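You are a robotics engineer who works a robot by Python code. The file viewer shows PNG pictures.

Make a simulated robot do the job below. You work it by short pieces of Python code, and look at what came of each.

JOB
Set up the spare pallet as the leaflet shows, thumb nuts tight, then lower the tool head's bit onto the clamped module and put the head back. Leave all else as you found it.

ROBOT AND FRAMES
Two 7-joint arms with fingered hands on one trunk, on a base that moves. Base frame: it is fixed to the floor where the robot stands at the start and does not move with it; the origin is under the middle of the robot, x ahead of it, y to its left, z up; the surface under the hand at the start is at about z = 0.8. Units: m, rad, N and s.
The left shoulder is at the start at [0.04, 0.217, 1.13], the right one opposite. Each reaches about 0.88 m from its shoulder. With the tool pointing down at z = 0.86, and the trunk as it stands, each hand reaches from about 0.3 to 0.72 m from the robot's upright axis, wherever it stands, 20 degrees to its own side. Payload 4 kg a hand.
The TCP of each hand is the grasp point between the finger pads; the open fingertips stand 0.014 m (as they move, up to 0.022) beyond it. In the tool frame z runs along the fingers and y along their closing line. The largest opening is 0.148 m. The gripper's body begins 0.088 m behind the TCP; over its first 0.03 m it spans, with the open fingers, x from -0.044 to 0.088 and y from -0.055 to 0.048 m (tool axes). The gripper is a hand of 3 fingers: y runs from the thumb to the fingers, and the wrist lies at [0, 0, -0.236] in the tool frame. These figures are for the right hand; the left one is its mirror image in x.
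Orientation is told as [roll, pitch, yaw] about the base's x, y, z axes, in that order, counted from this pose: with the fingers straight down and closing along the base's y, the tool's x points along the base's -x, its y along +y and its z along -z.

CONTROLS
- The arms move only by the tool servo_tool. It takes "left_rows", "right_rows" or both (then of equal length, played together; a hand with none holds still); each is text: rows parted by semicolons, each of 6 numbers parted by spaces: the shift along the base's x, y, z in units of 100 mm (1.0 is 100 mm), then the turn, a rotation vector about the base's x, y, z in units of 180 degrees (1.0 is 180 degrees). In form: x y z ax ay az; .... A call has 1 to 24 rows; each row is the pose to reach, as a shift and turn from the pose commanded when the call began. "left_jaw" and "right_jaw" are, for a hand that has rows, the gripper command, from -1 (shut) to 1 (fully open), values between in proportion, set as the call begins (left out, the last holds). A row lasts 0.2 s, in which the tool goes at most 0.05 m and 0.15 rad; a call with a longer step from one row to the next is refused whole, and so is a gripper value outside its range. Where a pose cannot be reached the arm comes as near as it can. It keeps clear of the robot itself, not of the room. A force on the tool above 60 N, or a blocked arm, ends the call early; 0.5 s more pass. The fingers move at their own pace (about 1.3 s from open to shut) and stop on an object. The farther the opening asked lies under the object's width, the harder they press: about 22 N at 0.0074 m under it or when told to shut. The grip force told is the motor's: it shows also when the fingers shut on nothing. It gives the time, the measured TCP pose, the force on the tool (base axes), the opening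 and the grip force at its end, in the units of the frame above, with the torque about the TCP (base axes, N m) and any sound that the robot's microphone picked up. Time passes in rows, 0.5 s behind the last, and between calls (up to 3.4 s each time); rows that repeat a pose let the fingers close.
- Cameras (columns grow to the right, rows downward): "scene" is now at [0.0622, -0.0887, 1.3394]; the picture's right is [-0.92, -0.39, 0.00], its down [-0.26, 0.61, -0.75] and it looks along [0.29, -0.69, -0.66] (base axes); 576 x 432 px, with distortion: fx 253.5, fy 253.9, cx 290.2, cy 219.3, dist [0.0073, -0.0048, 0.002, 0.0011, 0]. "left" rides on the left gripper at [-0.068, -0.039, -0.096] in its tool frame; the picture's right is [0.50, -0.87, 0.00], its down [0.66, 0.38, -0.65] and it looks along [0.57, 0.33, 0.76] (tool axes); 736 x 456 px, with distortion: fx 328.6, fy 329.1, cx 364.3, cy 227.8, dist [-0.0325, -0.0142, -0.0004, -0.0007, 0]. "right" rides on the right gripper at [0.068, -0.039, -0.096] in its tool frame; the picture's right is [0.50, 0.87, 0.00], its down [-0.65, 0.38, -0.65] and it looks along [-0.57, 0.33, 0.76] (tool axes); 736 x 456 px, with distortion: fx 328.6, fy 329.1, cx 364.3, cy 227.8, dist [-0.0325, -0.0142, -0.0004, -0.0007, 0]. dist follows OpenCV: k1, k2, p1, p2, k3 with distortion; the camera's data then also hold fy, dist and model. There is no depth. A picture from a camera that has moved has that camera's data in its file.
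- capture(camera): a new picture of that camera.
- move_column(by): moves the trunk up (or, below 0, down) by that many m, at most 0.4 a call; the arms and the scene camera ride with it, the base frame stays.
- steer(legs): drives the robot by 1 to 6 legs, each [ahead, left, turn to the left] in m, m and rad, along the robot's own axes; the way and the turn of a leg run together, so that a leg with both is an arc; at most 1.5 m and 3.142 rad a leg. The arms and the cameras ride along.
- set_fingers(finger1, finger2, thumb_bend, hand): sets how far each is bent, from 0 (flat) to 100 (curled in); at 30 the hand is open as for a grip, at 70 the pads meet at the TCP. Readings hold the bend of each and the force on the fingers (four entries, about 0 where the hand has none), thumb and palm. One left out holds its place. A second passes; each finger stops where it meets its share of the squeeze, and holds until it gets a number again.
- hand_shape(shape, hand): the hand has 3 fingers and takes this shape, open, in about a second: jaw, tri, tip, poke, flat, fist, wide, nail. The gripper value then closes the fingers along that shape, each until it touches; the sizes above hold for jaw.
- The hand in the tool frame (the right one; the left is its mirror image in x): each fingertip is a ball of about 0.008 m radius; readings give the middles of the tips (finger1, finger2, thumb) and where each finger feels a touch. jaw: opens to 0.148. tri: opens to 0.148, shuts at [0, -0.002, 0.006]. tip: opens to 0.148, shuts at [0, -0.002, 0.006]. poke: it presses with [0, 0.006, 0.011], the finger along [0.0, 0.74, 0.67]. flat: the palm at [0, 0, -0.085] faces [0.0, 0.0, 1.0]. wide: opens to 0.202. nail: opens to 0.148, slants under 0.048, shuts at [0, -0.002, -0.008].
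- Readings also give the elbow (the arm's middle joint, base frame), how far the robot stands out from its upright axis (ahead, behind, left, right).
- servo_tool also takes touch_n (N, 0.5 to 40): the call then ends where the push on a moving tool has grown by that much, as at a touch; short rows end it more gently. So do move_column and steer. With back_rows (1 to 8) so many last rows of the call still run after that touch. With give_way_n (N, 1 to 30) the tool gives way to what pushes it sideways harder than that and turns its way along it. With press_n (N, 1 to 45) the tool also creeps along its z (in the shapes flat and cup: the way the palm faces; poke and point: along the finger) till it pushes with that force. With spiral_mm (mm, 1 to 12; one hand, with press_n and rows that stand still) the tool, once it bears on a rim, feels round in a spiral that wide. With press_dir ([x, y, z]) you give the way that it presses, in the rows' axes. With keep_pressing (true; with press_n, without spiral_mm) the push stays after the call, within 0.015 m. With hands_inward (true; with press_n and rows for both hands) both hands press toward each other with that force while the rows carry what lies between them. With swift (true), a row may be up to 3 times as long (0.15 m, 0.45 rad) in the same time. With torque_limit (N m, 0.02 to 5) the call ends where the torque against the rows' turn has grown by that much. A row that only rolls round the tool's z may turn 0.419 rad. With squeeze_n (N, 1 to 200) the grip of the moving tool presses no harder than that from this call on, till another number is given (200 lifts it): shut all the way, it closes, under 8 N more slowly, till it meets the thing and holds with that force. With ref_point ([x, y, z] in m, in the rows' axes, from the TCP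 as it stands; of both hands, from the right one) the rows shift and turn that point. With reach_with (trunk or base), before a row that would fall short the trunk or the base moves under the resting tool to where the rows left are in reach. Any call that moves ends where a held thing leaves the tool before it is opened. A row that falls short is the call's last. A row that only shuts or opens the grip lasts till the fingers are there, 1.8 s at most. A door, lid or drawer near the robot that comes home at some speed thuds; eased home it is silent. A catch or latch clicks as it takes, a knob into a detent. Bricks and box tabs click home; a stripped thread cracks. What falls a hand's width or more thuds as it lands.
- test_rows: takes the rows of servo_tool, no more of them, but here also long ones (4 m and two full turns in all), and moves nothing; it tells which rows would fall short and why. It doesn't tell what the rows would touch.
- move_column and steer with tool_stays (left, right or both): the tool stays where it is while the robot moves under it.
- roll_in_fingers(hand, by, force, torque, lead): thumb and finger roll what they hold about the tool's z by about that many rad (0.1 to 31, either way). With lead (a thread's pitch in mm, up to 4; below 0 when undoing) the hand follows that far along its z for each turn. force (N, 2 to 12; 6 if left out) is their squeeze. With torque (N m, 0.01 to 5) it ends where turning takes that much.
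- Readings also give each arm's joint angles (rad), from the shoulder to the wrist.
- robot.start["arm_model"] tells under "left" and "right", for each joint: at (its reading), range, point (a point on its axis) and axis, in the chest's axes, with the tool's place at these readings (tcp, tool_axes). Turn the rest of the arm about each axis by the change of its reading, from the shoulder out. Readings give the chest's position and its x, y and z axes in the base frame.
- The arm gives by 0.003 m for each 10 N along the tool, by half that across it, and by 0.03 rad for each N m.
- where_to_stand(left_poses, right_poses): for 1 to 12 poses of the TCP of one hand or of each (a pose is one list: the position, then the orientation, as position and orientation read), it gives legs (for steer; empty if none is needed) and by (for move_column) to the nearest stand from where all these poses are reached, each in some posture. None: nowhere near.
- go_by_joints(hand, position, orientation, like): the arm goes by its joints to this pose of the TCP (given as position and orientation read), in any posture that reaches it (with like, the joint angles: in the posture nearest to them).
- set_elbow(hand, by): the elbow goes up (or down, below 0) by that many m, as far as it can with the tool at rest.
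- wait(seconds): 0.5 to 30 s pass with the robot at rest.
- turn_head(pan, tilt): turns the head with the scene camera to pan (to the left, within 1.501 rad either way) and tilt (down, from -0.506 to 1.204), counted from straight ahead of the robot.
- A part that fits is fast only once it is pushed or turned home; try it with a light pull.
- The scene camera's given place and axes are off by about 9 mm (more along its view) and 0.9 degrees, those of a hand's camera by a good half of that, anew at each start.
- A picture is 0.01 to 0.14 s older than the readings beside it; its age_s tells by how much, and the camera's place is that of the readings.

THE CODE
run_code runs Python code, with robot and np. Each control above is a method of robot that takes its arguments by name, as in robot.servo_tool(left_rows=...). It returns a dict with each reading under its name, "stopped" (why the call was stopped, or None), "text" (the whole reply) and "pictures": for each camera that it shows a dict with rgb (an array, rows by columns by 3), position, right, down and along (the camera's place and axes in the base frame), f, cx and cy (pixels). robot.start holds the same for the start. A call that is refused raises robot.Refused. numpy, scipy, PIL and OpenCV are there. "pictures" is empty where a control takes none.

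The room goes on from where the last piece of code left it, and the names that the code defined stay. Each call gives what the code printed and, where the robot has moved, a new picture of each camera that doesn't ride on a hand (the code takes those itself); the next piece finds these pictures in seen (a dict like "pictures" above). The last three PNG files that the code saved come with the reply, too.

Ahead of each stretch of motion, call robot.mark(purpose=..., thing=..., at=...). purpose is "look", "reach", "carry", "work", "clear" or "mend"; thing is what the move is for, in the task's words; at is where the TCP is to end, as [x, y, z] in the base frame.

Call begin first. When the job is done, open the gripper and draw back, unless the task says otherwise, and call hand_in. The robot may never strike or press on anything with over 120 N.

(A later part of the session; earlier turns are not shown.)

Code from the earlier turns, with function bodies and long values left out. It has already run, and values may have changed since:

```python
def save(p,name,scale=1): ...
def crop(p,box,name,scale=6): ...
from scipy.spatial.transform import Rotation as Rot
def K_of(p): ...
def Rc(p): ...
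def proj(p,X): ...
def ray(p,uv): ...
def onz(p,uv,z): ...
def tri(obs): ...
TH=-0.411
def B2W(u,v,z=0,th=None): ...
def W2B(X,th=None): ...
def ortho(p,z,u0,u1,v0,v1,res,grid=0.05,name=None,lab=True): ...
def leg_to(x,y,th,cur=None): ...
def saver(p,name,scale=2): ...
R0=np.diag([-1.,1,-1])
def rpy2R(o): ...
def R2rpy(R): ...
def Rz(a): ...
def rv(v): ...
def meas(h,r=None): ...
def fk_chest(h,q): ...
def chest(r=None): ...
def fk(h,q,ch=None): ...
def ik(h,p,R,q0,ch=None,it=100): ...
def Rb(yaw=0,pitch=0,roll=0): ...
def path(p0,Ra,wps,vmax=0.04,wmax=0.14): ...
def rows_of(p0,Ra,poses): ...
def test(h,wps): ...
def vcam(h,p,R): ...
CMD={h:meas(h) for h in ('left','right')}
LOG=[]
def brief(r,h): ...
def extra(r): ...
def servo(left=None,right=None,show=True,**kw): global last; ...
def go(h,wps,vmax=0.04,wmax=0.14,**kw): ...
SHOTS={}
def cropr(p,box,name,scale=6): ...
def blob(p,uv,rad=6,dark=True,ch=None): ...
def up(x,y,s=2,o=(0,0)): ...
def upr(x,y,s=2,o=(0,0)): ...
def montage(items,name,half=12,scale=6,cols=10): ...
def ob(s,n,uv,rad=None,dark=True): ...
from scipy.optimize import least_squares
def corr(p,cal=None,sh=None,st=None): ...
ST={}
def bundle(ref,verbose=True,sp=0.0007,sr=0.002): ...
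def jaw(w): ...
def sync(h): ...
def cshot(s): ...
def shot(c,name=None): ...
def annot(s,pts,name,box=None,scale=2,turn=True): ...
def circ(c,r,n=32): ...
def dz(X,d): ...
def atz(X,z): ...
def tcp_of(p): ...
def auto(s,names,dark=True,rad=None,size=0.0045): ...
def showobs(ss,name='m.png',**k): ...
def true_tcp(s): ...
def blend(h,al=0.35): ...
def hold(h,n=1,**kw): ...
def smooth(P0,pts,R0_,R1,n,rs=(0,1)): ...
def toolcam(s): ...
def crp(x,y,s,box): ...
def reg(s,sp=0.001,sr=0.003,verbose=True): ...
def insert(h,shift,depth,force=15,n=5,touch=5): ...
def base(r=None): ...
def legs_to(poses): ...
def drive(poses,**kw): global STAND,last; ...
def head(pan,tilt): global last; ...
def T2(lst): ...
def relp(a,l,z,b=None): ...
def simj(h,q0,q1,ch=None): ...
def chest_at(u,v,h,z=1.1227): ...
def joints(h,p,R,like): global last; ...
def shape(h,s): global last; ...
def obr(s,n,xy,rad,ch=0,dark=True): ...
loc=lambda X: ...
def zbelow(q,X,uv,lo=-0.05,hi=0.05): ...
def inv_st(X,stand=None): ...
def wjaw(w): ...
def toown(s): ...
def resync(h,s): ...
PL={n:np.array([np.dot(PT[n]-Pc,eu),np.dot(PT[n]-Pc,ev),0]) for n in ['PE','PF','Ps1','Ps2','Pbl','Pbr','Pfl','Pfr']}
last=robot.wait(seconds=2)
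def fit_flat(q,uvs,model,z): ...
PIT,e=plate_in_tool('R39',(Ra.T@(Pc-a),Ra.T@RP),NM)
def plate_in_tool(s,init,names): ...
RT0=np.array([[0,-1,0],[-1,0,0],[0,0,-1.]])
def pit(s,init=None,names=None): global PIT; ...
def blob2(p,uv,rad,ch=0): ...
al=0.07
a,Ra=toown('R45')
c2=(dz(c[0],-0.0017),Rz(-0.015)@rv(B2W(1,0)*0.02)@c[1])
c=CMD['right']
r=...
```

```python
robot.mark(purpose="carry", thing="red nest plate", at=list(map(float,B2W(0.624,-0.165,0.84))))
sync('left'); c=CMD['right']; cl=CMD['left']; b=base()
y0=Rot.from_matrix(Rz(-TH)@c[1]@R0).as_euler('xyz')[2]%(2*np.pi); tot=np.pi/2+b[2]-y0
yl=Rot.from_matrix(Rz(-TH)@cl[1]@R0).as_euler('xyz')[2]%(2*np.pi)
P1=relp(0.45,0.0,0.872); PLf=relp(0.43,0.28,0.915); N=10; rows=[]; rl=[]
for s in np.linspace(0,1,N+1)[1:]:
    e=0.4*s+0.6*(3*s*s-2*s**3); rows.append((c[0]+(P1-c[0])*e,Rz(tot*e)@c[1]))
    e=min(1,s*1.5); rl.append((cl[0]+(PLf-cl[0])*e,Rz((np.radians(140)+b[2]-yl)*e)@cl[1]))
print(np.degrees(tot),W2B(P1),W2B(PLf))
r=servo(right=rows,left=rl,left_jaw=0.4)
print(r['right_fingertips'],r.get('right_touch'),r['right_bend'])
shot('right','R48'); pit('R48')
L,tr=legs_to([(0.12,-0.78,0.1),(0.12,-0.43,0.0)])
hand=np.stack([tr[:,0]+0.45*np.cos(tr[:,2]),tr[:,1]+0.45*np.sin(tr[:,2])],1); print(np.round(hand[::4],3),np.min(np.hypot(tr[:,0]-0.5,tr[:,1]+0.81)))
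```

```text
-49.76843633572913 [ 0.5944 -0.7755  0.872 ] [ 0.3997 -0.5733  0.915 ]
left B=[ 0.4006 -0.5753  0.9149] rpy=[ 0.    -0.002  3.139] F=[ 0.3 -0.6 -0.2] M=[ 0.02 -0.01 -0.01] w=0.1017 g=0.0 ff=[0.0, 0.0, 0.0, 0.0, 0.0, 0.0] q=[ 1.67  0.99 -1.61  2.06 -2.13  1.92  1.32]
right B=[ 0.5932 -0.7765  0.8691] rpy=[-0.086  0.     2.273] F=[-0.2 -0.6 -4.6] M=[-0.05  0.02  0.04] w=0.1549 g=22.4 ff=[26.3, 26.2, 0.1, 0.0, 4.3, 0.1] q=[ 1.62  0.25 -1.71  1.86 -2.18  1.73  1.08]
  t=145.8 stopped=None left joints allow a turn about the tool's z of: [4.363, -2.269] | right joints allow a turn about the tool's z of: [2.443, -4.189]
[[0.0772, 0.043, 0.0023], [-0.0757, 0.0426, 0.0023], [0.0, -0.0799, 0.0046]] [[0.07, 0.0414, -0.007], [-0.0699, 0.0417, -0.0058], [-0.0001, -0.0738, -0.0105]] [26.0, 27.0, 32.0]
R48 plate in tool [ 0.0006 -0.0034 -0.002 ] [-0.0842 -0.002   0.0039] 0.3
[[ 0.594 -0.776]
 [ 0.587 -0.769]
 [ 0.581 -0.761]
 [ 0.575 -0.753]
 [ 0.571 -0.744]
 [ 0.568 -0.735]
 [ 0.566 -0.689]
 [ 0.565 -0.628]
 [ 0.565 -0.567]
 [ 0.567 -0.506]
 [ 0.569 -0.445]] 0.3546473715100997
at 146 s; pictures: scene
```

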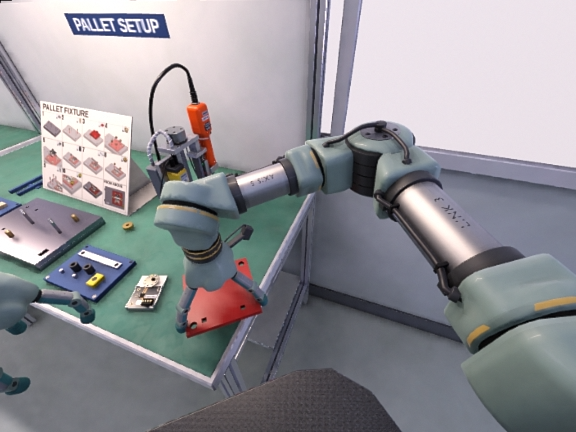

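```python
r=drive([(0.12,-0.80,0.08)])
print(brief(r,'right'),r['right_fingertips'],r.get('right_touch'),r['right_bend'])
shot('right','R49'); pit('R49'); annot('R49',{},'a.png')
```

```text
base [ 0.1226 -0.8015  0.079 ] stopped in leg 1: the held thing left the tool; the commanded pose is now the measured one stopped in leg 1: the held thing left the tool; the commanded pose is now the measured one t 149.5 [0.521, 0.276, 0.574, 0.332]
right B=[ 0.5673 -0.7653  0.8686] rpy=[-0.09   0.003  1.659] F=[-0.9  0.3 -2.8] M=[-0.02 -0.05  0.  ] w=0.1360 g=22.3 ff=[19.4, 19.7, 0.0, 0.0, 0.0, 0.1] q=[ 1.62  0.25 -1.71  1.86 -2.18  1.73  1.08] [[0.0766, 0.0306, 0.0036], [-0.075, 0.0318, 0.004], [-0.0006, -0.0615, 0.009]] [[0.0705, 0.0324, -0.003], [-0.0706, 0.0332, -0.001], None] [31.0, 31.0, 34.0]
code65:13: RuntimeWarning: invalid value encountered in scalar divide
  u,v=(a*xs).sum()/a.sum(),(a*ys).sum()/a.sum()
Traceback (most recent call last):
  File "code72", line 4, in <module>
    shot('right','R49'); pit('R49'); annot('R49',{},'a.png')
                         ~~~^^^^^^^
  File "code64", line 16, in pit
    PIT,e,uv=plate_in_tool(s,init or PIT,names or NM); print(s,'plate in tool',PIT[0],Rot.from_matrix(PIT[1]@RT0.T).as_rotvec(),round(e,2)); return uv
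             ~~~~~~~~~~~~~^^^^^^^^^^^^^^^^^^^^^^^^^^^
  File "code64", line 8, in plate_in_tool
    uv[n]=blob2(SHOTS[s],proj(tc,X)[0],size*329/d+3.5)
          ~~~~~^^^^^^^^^^^^^^^^^^^^^^^^^^^^^^^^^^^^^^^
  File "code65", line 5, in blob2
    x0,y0=int(round(u)),int(round(v)); R_=int(np.ceil(rad))+1
              ~~~~~^^^
ValueError: cannot convert float NaN to integer
at 150 s; pictures: scene
```

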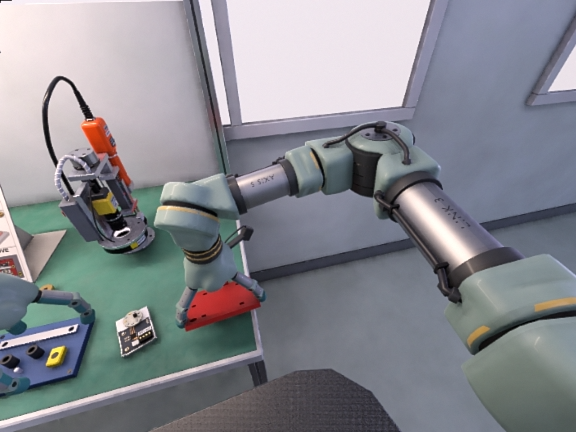

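```python
shot('right','R50'); shot('scene','S50'); shot('left','L50')
saver(SHOTS['R50'],'r.png'); crop(SHOTS['S50'],(150,230,290,370),'a.png',8); saver(SHOTS['L50'],'l.png')
```

```text
at 153 s; pictures: r.png, a.png, l.png
```

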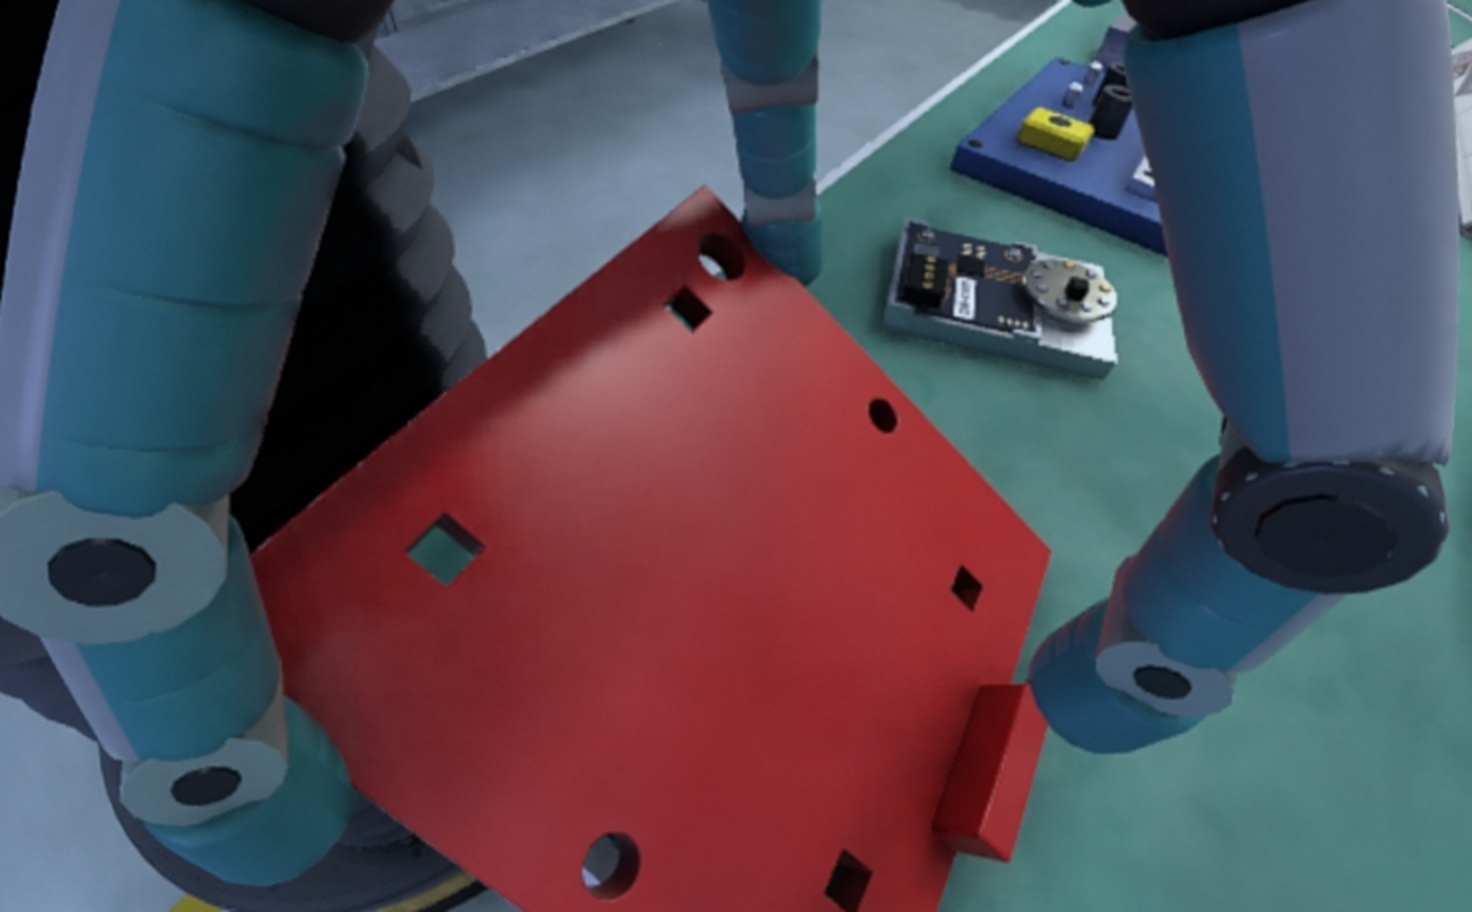

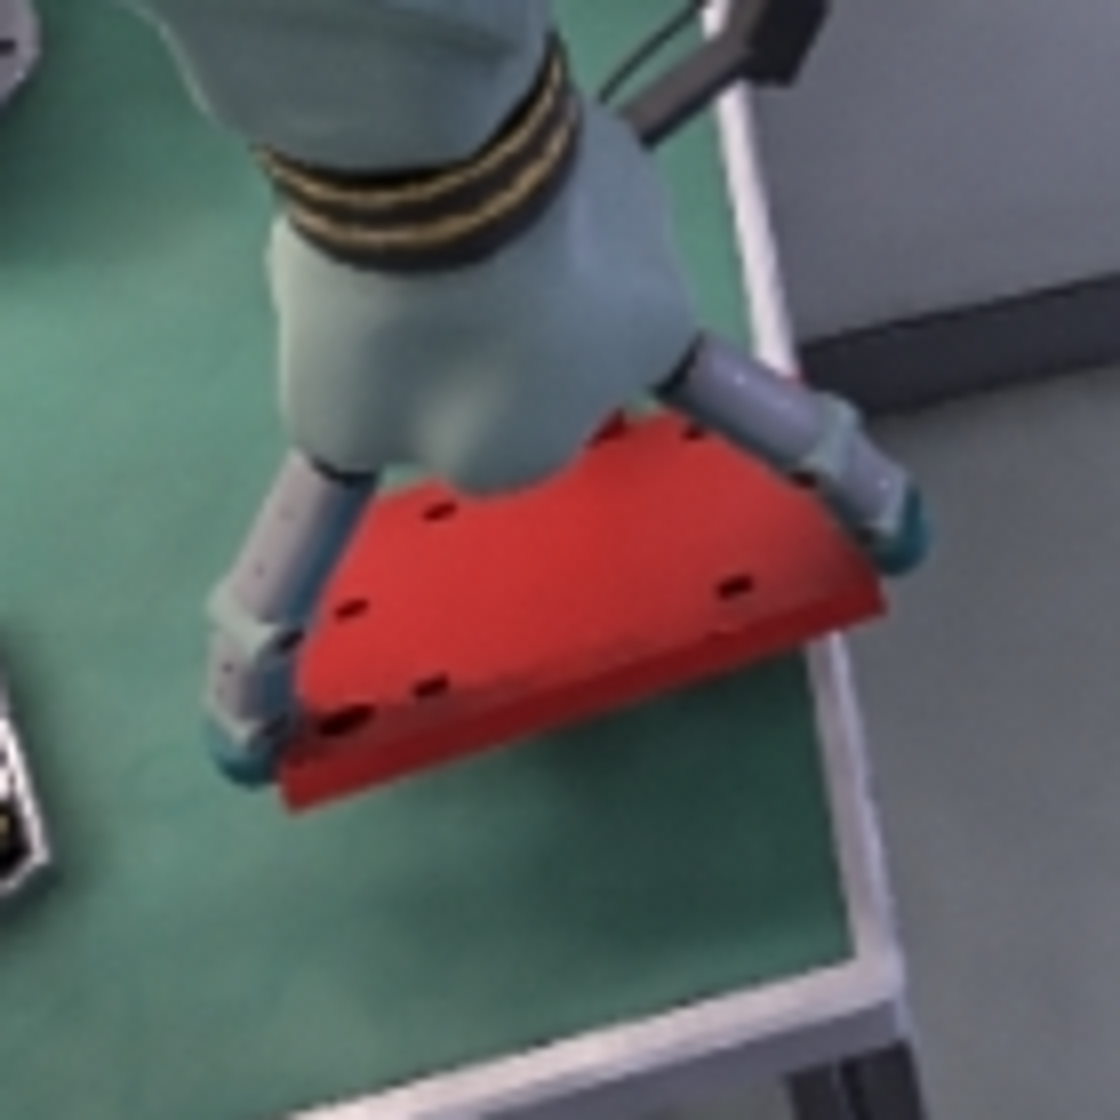

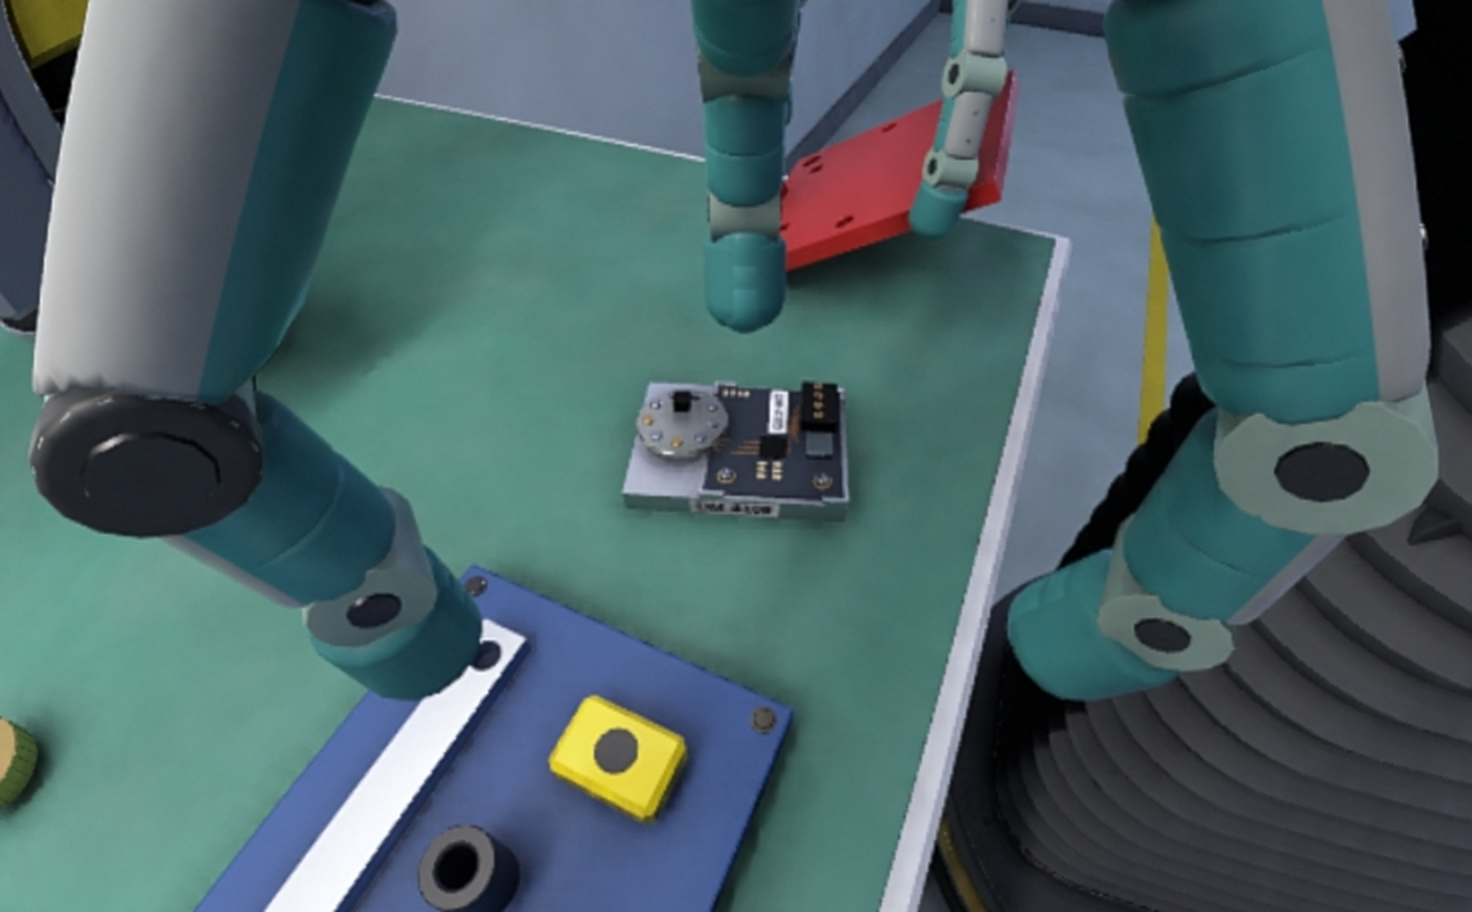

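```python
tc=toolcam('R50')
uv={n:blob2(SHOTS['R50'],upr(*xy),rad) for n,xy,rad in [('PE',(721,257),16),('Pfl',(688,309),15),('Ps1',(882,416),12),('Pbl',(967,587),14),('Pfr',(445,549),24),('Ps2',(611,866),22),('Pbr',(848,880),20)]}
X=np.array([PL[n] for n in uv]); U=np.array(list(uv.values())); t,Rp=np.array([0,-0.01,0.02]),Rot.from_euler('x',-0.55).as_matrix()@RT0
sol=least_squares(lambda x:(proj(tc,t+x[:3]+X@(rv(x[3:])@Rp).T)-U).ravel(),np.zeros(6),x_scale=0.001); x=sol.x
PIT=(t+x[:3],rv(x[3:])@Rp); print(PIT[0],Rot.from_matrix(PIT[1]@RT0.T).as_rotvec(),np.round(sol.fun,1))
for tp in last['right_fingertips']+[v for v in last['right_touch'] if v]: print('in plate frame',PIT[1].T@(np.array(tp)-PIT[0]))
a,Ra=toown('R50')
for cn in [(0.0685,0.07,-0.008),(0.0685,-0.07,-0.008),(-0.071,0.07,-0.008),(-0.071,-0.07,-0.008)]: print(W2B(a+Ra@(PIT[0]+PIT[1]@np.array(cn))))
print(W2B(a))
```

```text
[ 0.     -0.0042  0.026 ] [-0.6308 -0.0036 -0.0034] [ 0.5 -0.4 -0.3  0.2 -0.2  0.2  0.   0.4 -0.9  0.3  1.1 -1.1 -0.2  0.7]
in plate frame [-0.0416 -0.0764 -0.0023]
in plate frame [-0.0417  0.0752 -0.0036]
in plate frame [0.0363 0.0006 0.0475]
in plate frame [-0.0469 -0.0702  0.002 ]
in plate frame [-0.0458  0.0708 -0.0004]
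[ 0.623  -0.6897  0.8012]
[ 0.6357 -0.8292  0.801 ]
[ 0.5038 -0.7007  0.8729]
[ 0.5165 -0.8401  0.8727]
[ 0.5684 -0.7649  0.8686]
at 153 s; pictures: none, as the robot has not moved
```

```python
robot.mark(purpose="mend", thing="red nest plate that swung down in the fingers", at=list(map(float,B2W(0.553,-0.766,0.816))))
def fingers(h,**kw):
    global last
    r=robot.set_fingers(hand=h,**kw); last=r; LOG.append(r); print(brief(r,h),'\n  ',r[h+'_fingertips'],r.get(h+'_touch'),r[h+'_bend'],r['stopped'],extra(r)); return r
sync('right'); c=CMD['right']
tabdir=a+Ra@(PIT[0]+PIT[1]@np.array([1,0,0.]))-(a+Ra@PIT[0]); tabdir[2]=0; tabdir/=np.linalg.norm(tabdir)
Lp=0.115; h0=0.0625
def back(dn): return -tabdir*(np.sqrt(Lp**2-(h0-dn)**2)-np.sqrt(Lp**2-h0**2))+np.array([0,0,-dn])
r=servo(right=[(c[0]+back(d),c[1]) for d in (0.004,0.01,0.017,0.024,0.028)])
print(r['right_fingertips'],r.get('right_touch'))
r=fingers('right',finger1=45,finger2=45,thumb_bend=6)
shot('right','R51'); saver(SHOTS['R51'],'r.png')
```

```text
right B=[ 0.5541 -0.7659  0.8439] rpy=[-0.094  0.001  1.659] F=[-0.6 -0.3 -2.6] M=[ 0.02 -0.12 -0.01] w=0.1356 g=22.0 ff=[19.8, 19.5, 0.0, 0.0, 0.1, 0.0] q=[ 1.57  0.25 -1.74  1.9  -2.24  1.71  1.15]
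  t=155.0 stopped=None right joints allow a turn about the tool's z of: [2.269, -4.363]
[[0.0766, 0.0306, 0.0036], [-0.0747, 0.0309, 0.0034], [-0.0006, -0.0615, 0.009]] [[0.07, 0.0321, -0.0021], [-0.0696, 0.0314, -0.001], None]
right B=[ 0.5544 -0.7657  0.8437] rpy=[-0.094  0.001  1.659] F=[0.8 0.6 0. ] M=[ 0.03 -0.15 -0.03] w=0.1443 g=10.1 ff=[10.1, 10.4, 0.0, 0.0, 0.0, 0.0] q=[ 1.57  0.25 -1.74  1.9  -2.24  1.7   1.15] 
   [[0.0756, 0.0376, 0.0018], [-0.0756, 0.0362, 0.0026], [0.0003, -0.1027, -0.0071]] [[0.0701, 0.0368, -0.0028], [-0.0696, 0.0368, -0.0018], None] [29.0, 29.0, 9.0] None
at 157 s; pictures: scene, r.png
```

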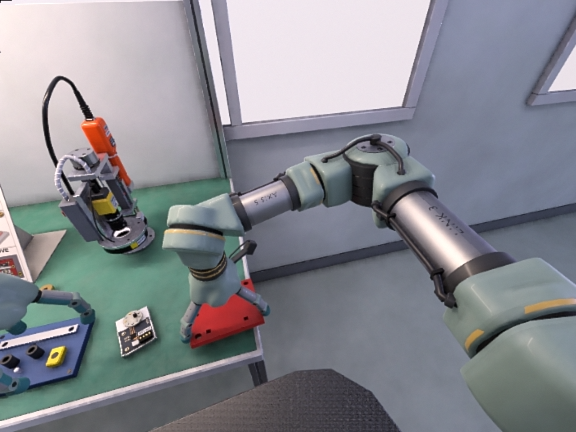

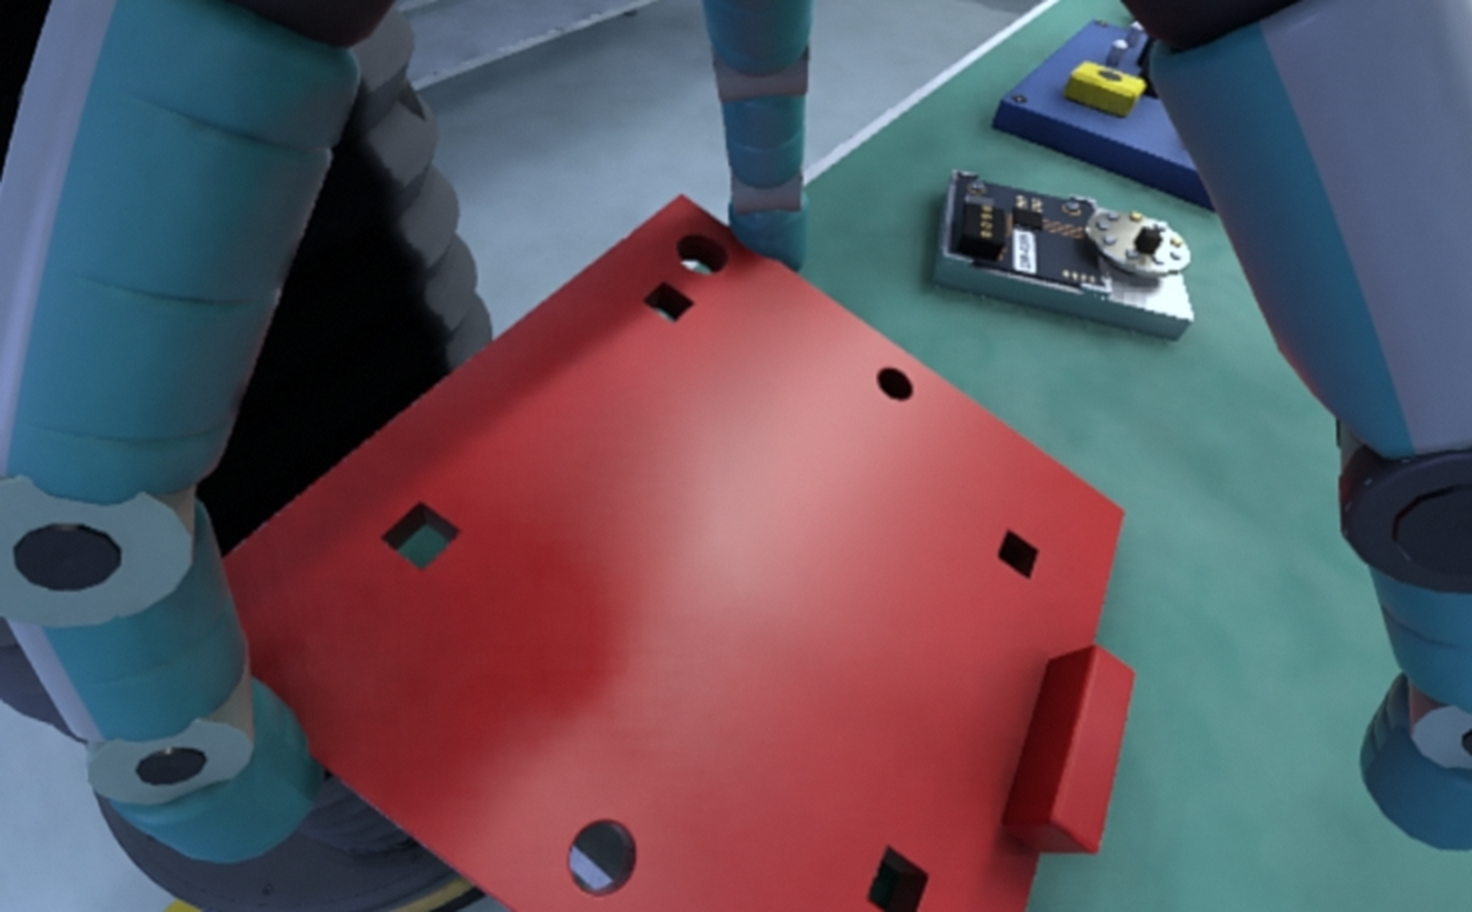

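```python
ob('L50','RbR',upr(475,586)); ob('L50','RfR',upr(763,719)); ob('R50','RfR',upr(975,144)); ob('R50','RfL',upr(1063,62)); ob('R51','RfR',upr(1019,99)); ob('R51','RfL',upr(1100,23))
sol=bundle(1,verbose=False,sp=0.0009); print(ST)
q=cshot('L50')
for n,xy in dict(matcorner=(1056,239),outer=(1070,240),matf=(880,911),outf=(920,911),matf2=(975,540),outf2=(1000,540),matr=(380,98),outr=(380,94)).items(): print(n,W2B(onz(q,upr(*xy),0.8005)))
q=cshot('S50')
for n,xy in dict(matcorner=(853,958),outer=(898,985),matf=(285,1118),outf=(400,1118),matr=(700,5),outr=(728,5)).items(): print('S',n,W2B(onz(q,up(*xy,8,(150,230)),0.8005)))
tc=toolcam('R51')
uv={n:blob2(SHOTS['R51'],upr(*xy),rad) for n,xy,rad in [('PE',(702,254),16),('Pfl',(668,302),15),('Ps1',(895,384),12),('Pbl',(1018,553),15),('Pfr',(421,536),23),('Pbr',(898,882),21)]}
X=np.array([PL[n] for n in uv]); U=np.array(list(uv.values())); t,Rp=PIT
sol=least_squares(lambda x:(proj(tc,t+x[:3]+X@(rv(x[3:])@Rp).T)-U).ravel(),np.zeros(6),x_scale=0.001); x=sol.x
PIT=(t+x[:3],rv(x[3:])@Rp); print(PIT[0],Rot.from_matrix(PIT[1]@RT0.T).as_rotvec(),np.round(sol.fun,1))
for tp in last['right_fingertips']+[v for v in last['right_touch'] if v]: print('in plate frame',PIT[1].T@(np.array(tp)-PIT[0]))
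a,Ra=toown('R51')
for cn in [(0.0685,0.07,-0.008),(0.0685,-0.07,-0.008),(-0.071,0.07,-0.008),(-0.071,-0.07,-0.008)]: print(W2B(a+Ra@(PIT[0]+PIT[1]@np.array(cn))))
print(W2B(a))
```

```text
{0: array([-0.0002,  0.0001, -0.0021]), 2: array([-0.    ,  0.0005,  0.0004]), 3: array([-0.0012,  0.0009,  0.    ]), 4: array([-0.0025,  0.0002,  0.0011]), 5: array([ 0.0011, -0.0014, -0.0016])}
matcorner [ 0.468  -0.8145  0.8005]
outer [ 0.4601 -0.8171  0.8005]
matf [ 0.4693 -0.4504  0.8005]
outf [ 0.4595 -0.4546  0.8005]
matf2 [ 0.4706 -0.579   0.8005]
outf2 [ 0.4619 -0.5829  0.8005]
matr [ 1.0088 -0.8173  0.8005]
outr [ 1.0157 -0.824   0.8005]
S matcorner [ 0.4688 -0.8177  0.8005]
S outer [ 0.4597 -0.8273  0.8005]
S matf [ 0.4687 -0.6833  0.8005]
S outf [ 0.4616 -0.7094  0.8005]
S matr [ 0.8208 -0.8181  0.8005]
S outr [ 0.818  -0.8282  0.8005]
[ 0.     -0.0049  0.0142] [-0.3777 -0.0061  0.0002] [ 0.3 -0.1 -0.2  0.   0.1  0.3  0.3  0.5 -0.5  0.2  0.1 -0.7]
in plate frame [-0.0441 -0.0756 -0.0037]
in plate frame [-0.0424  0.0756 -0.0049]
in plate frame [ 0.0831 -0.      0.0558]
in plate frame [-0.0451 -0.07    0.0008]
in plate frame [-0.0446  0.0696 -0.001 ]
[ 0.6183 -0.6914  0.802 ]
[ 0.6302 -0.8309  0.8013]
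[ 0.485  -0.7029  0.8412]
[ 0.4968 -0.8424  0.8405]
[ 0.5549 -0.7672  0.8422]
at 157 s; pictures: none, as the robot has not moved
```

```python
resync('right','R51'); c=CMD['right']
Rf=Rb(np.radians(135)); Pf=B2W(0.503,-0.782,0.819); w=Rot.from_matrix(Rf@c[1].T).as_rotvec()
N=11; rows=[]
for s in np.linspace(0,1,N+1)[1:]:
    e=0.4*s+0.6*(3*s*s-2*s**3); rows.append((c[0]+(Pf-c[0])*e,rv(w*e)@c[1]))
print(test('right',rows[-1:]))
r=servo(right=rows); print(r['right_fingertips'],r.get('right_touch'))
shot('right','R52'); shot('scene','S52'); saver(SHOTS['R52'],'r.png'); crop(SHOTS['S52'],(150,250,300,400),'a.png',7)
```

```text
every row is in reach
right fingertips at the last pose, as now bent (base frame): [[0.142, -1.003, 0.815], [0.088, -0.862, 0.815], [0.245, -0.881, 0.824]]
right B=[ 0.5034 -0.7814  0.8202] rpy=[-0.001  0.     2.356] F=[ 1.2 -0.2 -0.2] M=[ 0.09 -0.11 -0.08] w=0.1456 g=10.0 ff=[10.2, 9.8, 0.0, 0.1, 0.0, 0.0] q=[ 1.59  0.26 -1.84  2.02 -2.14  1.58  0.6 ]
  t=159.6 stopped=None right joints allow a turn about the tool's z of: [2.967, -3.665]
[[0.0763, 0.0381, 0.0025], [-0.0756, 0.0362, 0.0026], [0.0003, -0.1027, -0.0071]] [[0.0708, 0.0388, -0.0028], [-0.0684, 0.0359, -0.0007], None]
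at 160 s; pictures: scene, r.png, a.png
```

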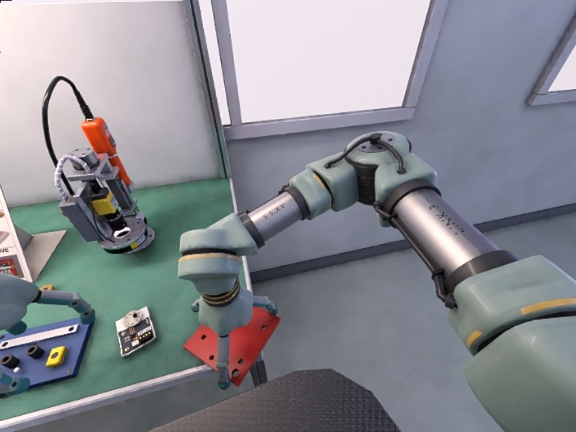

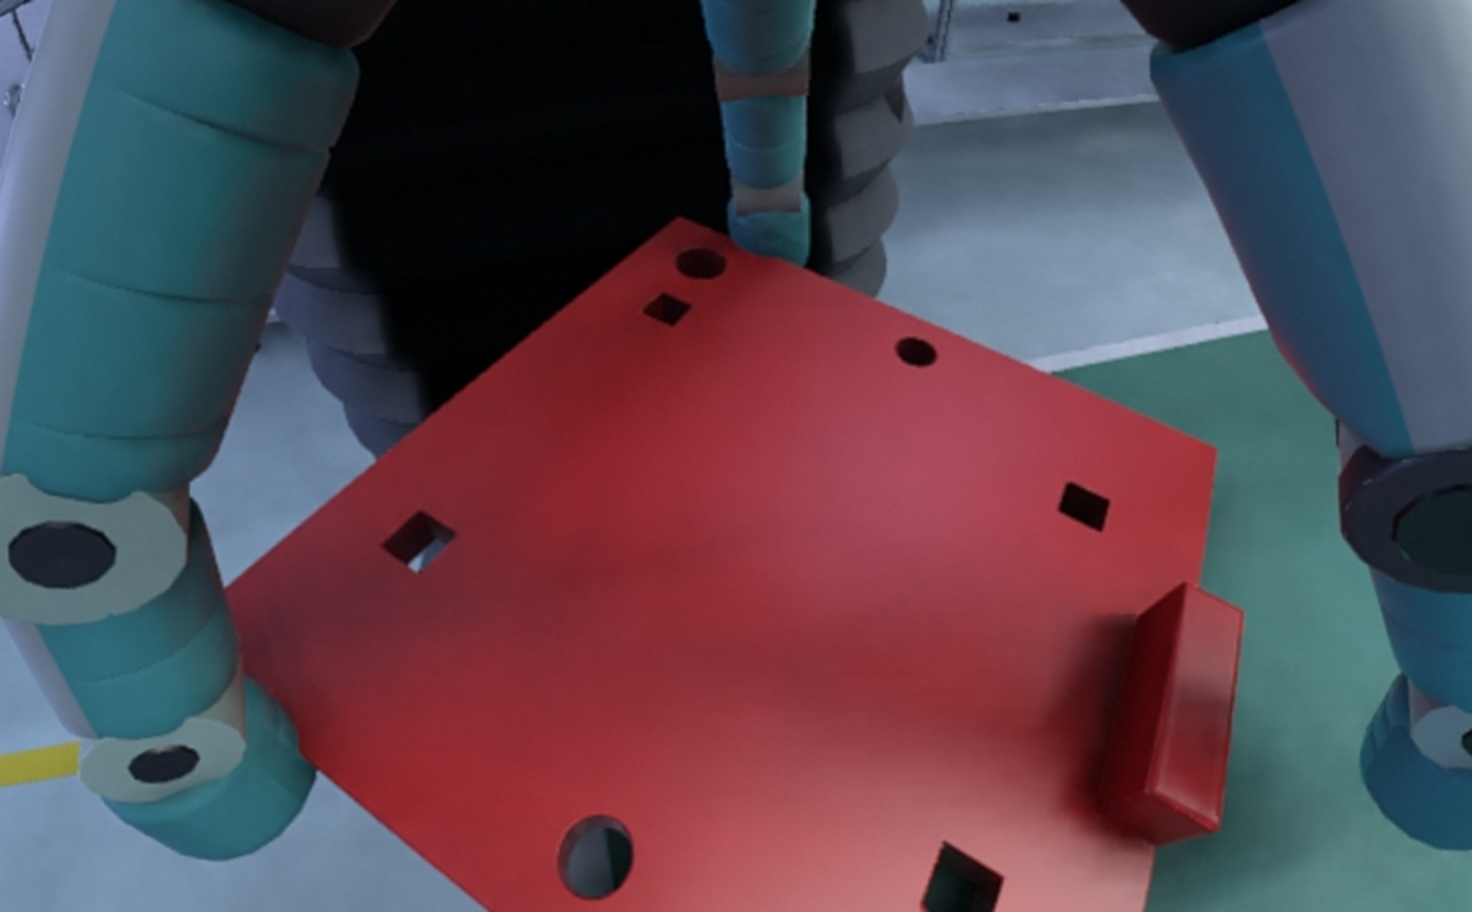

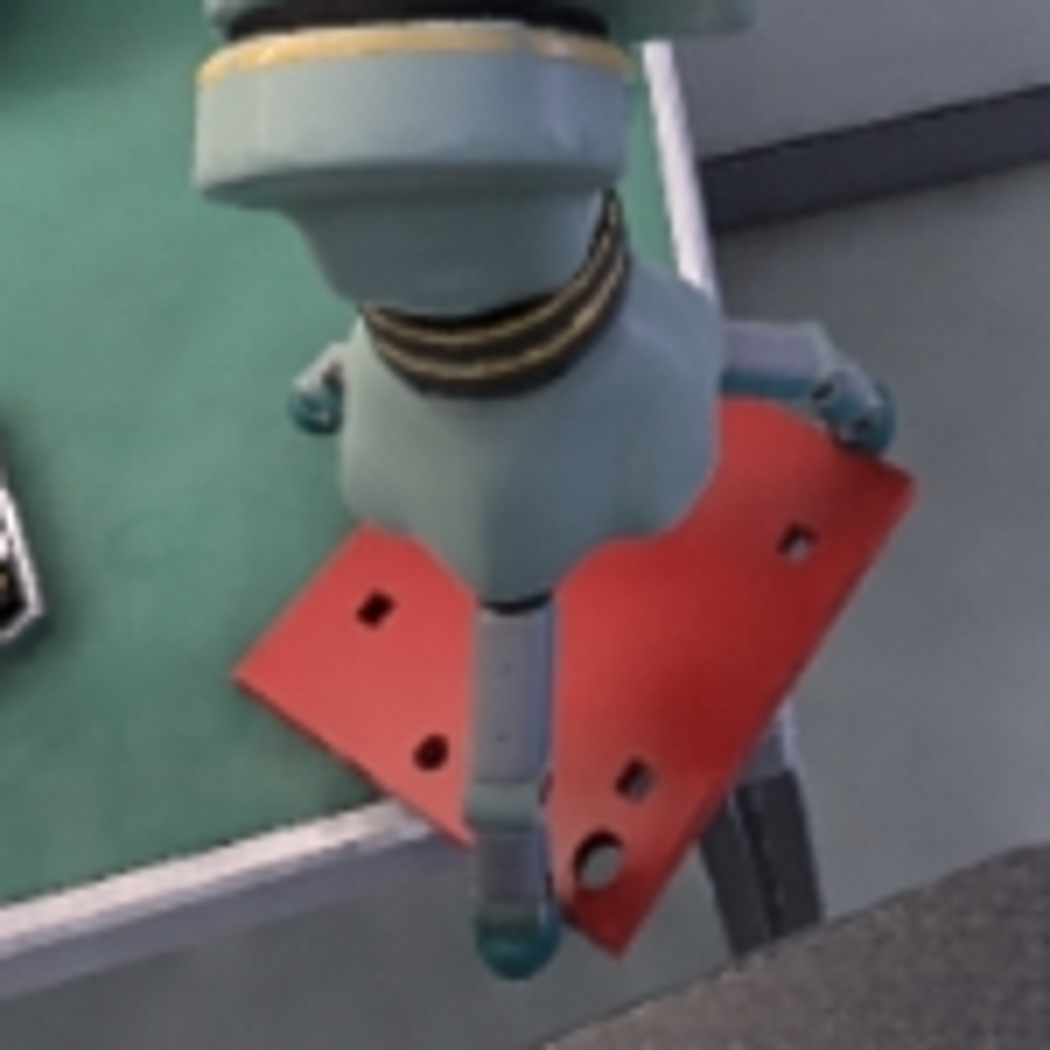

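```python
c=CMD['right']
r=servo(right=[(dz(c[0],-d),c[1]) for d in (0.004,0.008,0.011,0.0135,0.016)],touch_n=3.5)
print(r['right_fingertips'],r.get('right_touch'))
shot('right','R53'); pit('R53',(np.array([0.0,-0.007,-0.001]),RT0))
a,Ra=toown('R53'); Pc=a+Ra@PIT[0]; RP=Ra@PIT[1]; print('centre',W2B(Pc),'tab',W2B(RP[:,0]),'normal',W2B(RP[:,2]))
annot('R53',{},'a.png')
```

```text
right B=[ 0.5032 -0.7804  0.8069] rpy=[0.004 0.001 2.356] F=[ 0.3 -0.9  1.4] M=[-0.01 -0.01 -0.01] w=0.1459 g=9.8 ff=[9.6, 9.5, 0.0, 0.1, 0.0, 0.1] q=[ 1.57  0.25 -1.86  2.   -2.16  1.57  0.6 ]
  t=161.5 stopped=stopped in row 5 (right hand): the force on the tool changed by as much as was asked; the commanded pose now lies on the row's line, as far along as the tool got right joints allow a turn about the tool's z of: [2.967, -3.84] | stopped in row 5 (right hand): the force on the tool changed by as much as was asked; the commanded pose now lies on the row's line, as far along as the tool got
[[0.0759, 0.0381, 0.0017], [-0.0751, 0.0368, 0.003], [0.0003, -0.1027, -0.0071]] [[0.0705, 0.0383, -0.0022], [-0.069, 0.0373, -0.0019], None]
R53 plate in tool [ 0.0009 -0.0067 -0.0034] [ 0.0095 -0.0068  0.0113] 0.14
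centre [ 0.5087 -0.7777  0.8101] tab [0.7172 0.6968 0.0065] normal [-0.0017 -0.0076  1.    ]
at 161 s; pictures: scene, a.png
```

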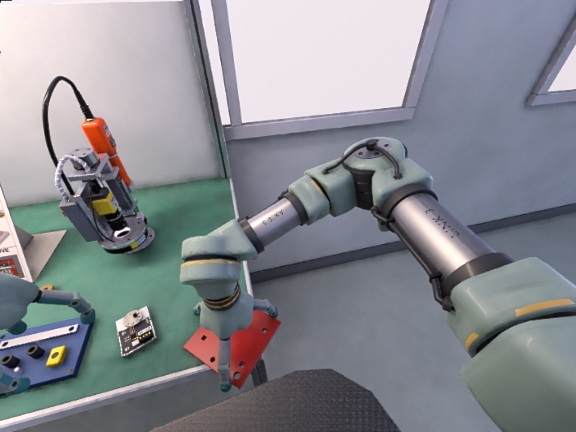

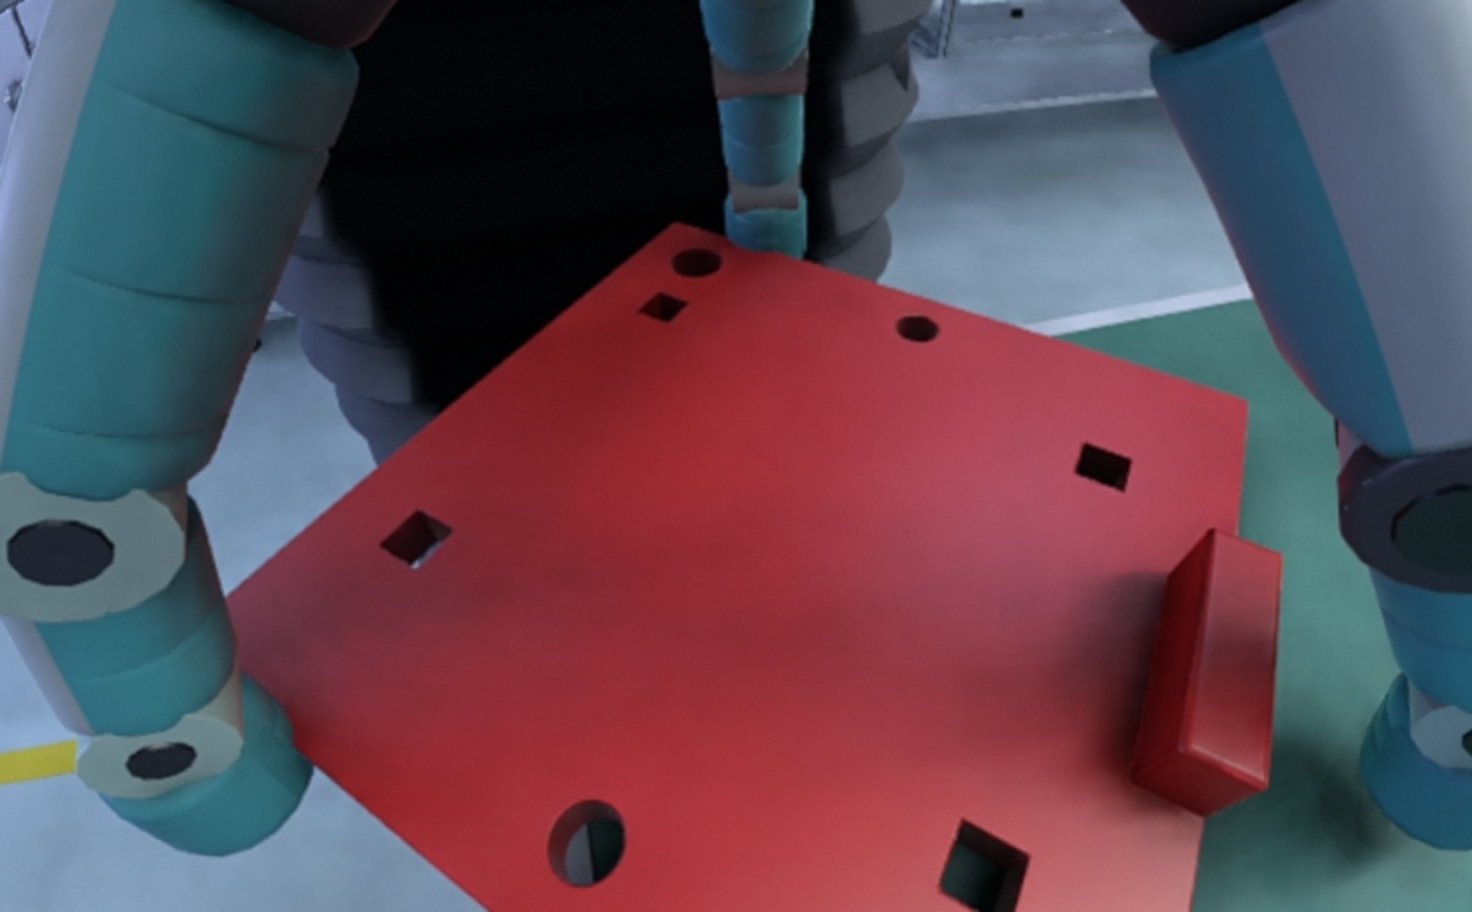

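```python
r=hold('right',1,right_jaw=wjaw(0.178))
c=CMD['right']; td=RP[:,0].copy(); td[2]=0; td/=np.linalg.norm(td); ax=np.cross(td,[0,0,1.])
Rf=Rb(np.arctan2(*W2B(td)[1::-1])+np.pi/2); Rf=rv(ax*0.16)@Rf
print('finger side z',(Rf@np.array([0,1,0.]))[2])
Pf=c[0]+td*0.0277+np.array([0,0,0.003])+Ra@np.array([0.0007,0,0])
w=Rot.from_matrix(Rf@c[1].T).as_rotvec()
r=servo(right=[(c[0]+(Pf-c[0])*s,rv(w*s)@c[1]) for s in (0.2,0.5,0.8,1.0)])
shot('right','R54'); a,Ra=toown('R54'); pit('R54',(Ra.T@(Pc-a),Ra.T@RP))
for t in [(0.0765,0.043,0.002),(-0.0765,0.043,0.002),(0,-0.055,0.006),(0,-0.0615,0.009)]: print('closed tip in plate frame',np.round(PIT[1].T@(np.array(t)-PIT[0]),4))
annot('R54',{},'a.png')
```

```text
right B=[ 0.5032 -0.7813  0.805 ] rpy=[ 0.002 -0.001  2.356] F=[-0.5 -0.2  0. ] M=[0.01 0.02 0.  ] w=0.1777 g=0.1 ff=[0.1, 0.1, 0.1, 0.0, 0.0, 0.1] q=[ 1.56  0.26 -1.86  2.   -2.16  1.57  0.6 ]
  t=163.8 stopped=None right joints allow a turn about the tool's z of: [2.967, -3.84]
finger side z -0.15931820661424598
right B=[ 0.5228 -0.7633  0.8083] rpy=[-0.16  -0.004  2.347] F=[-0.6 -0.1 -0.4] M=[ 0.03 -0.01  0.02] w=0.1776 g=0.0 ff=[0.0, 0.0, 0.0, 0.0, 0.0, 0.0] q=[ 1.54  0.28 -1.84  2.05 -2.31  1.5   0.7 ]
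  t=165.0 stopped=None right joints allow a turn about the tool's z of: [2.793, -4.189]
R54 plate in tool [ 0.      0.0201 -0.0056] [-0.1555  0.0005 -0.0029] 0.15
closed tip in plate frame [-0.0217 -0.0764 -0.0112]
closed tip in plate frame [-0.0212  0.0766 -0.011 ]
closed tip in plate frame [ 0.076  -0.0002  0.0001]
closed tip in plate frame [ 0.0829 -0.0002 -0.0018]
at 165 s; pictures: scene, a.png
```

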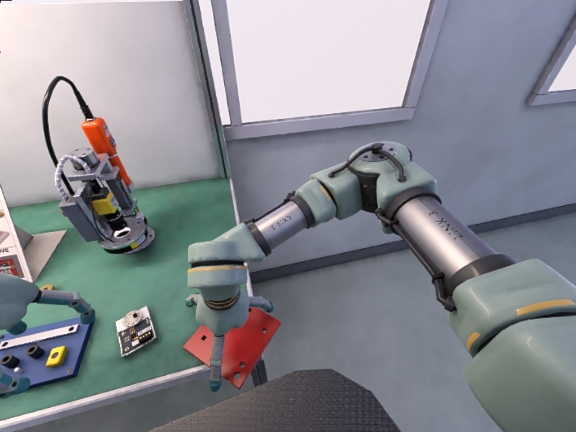

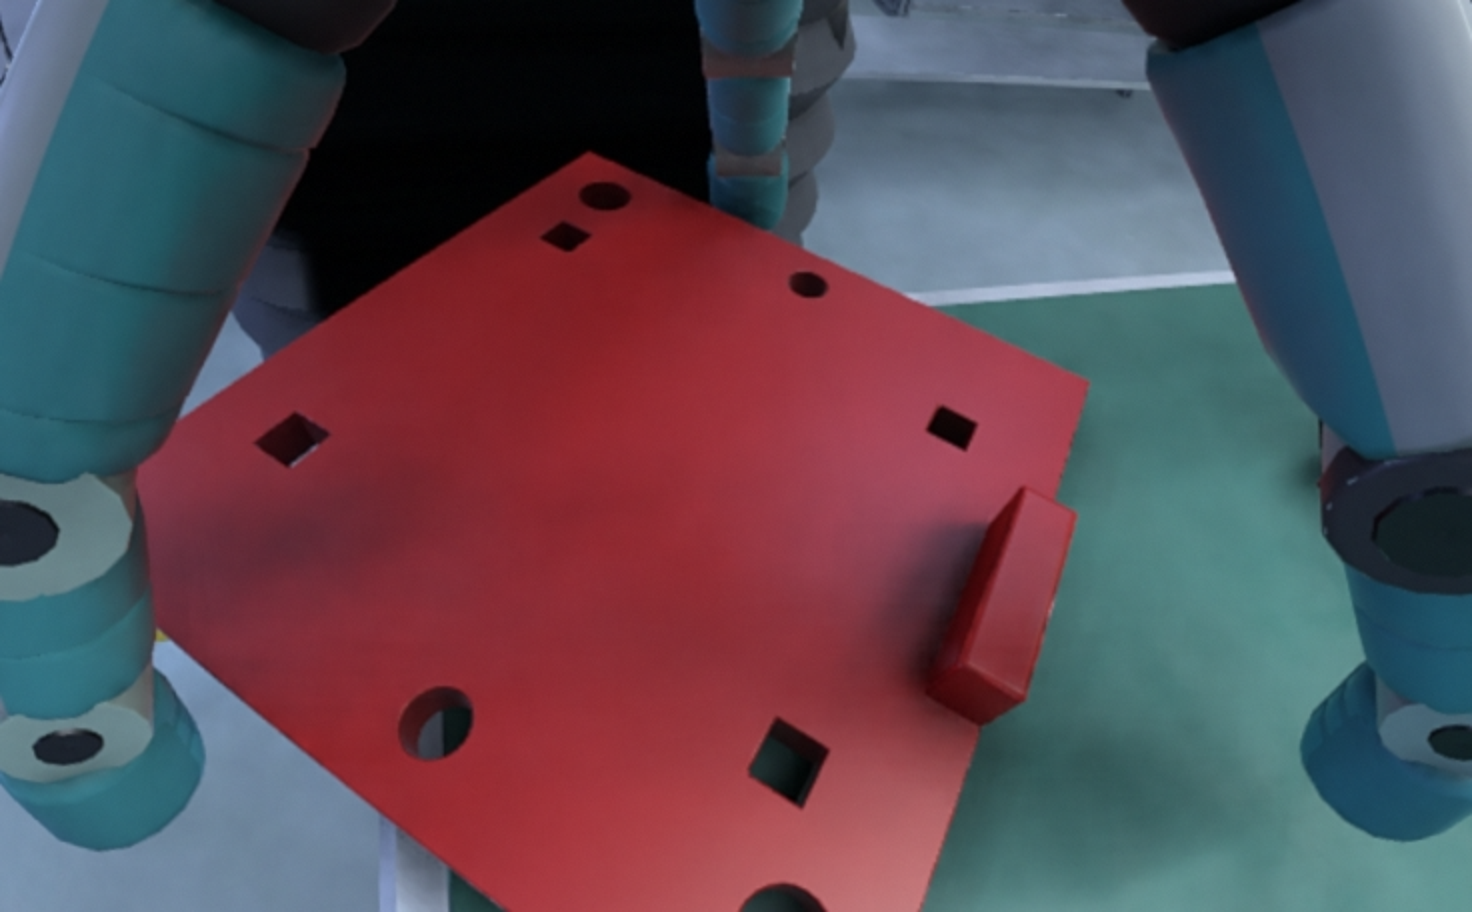

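```python
c=CMD['right']
r=servo(right=[(dz(c[0],0.0025),c[1])],show=False)
r=hold('right',1,right_jaw=-1)
print(r['right_fingertips'],r.get('right_touch'),r['right_bend'])
shot('right','R55'); annot('R55',{},'a.png')
```

```text
right B=[ 0.5234 -0.7644  0.8108] rpy=[-0.16  -0.006  2.347] F=[-1.4 -1.9  1.8] M=[ 0.05 -0.06 -0.02] w=0.1399 g=22.3 ff=[21.9, 21.8, 0.0, 0.0, 5.1, 0.0] q=[ 1.55  0.28 -1.84  2.05 -2.3   1.5   0.7 ]
  t=168.4 stopped=None right joints allow a turn about the tool's z of: [2.793, -4.189]
[[0.076, 0.0346, 0.0023], [-0.0748, 0.0331, 0.0044], [-0.0004, -0.0641, 0.0105]] [[0.0711, 0.0374, -0.0044], [-0.069, 0.0345, -0.0034], [-0.0005, -0.0579, 0.0066]] [29.0, 30.0, 33.0]
at 168 s; pictures: scene, a.png
```

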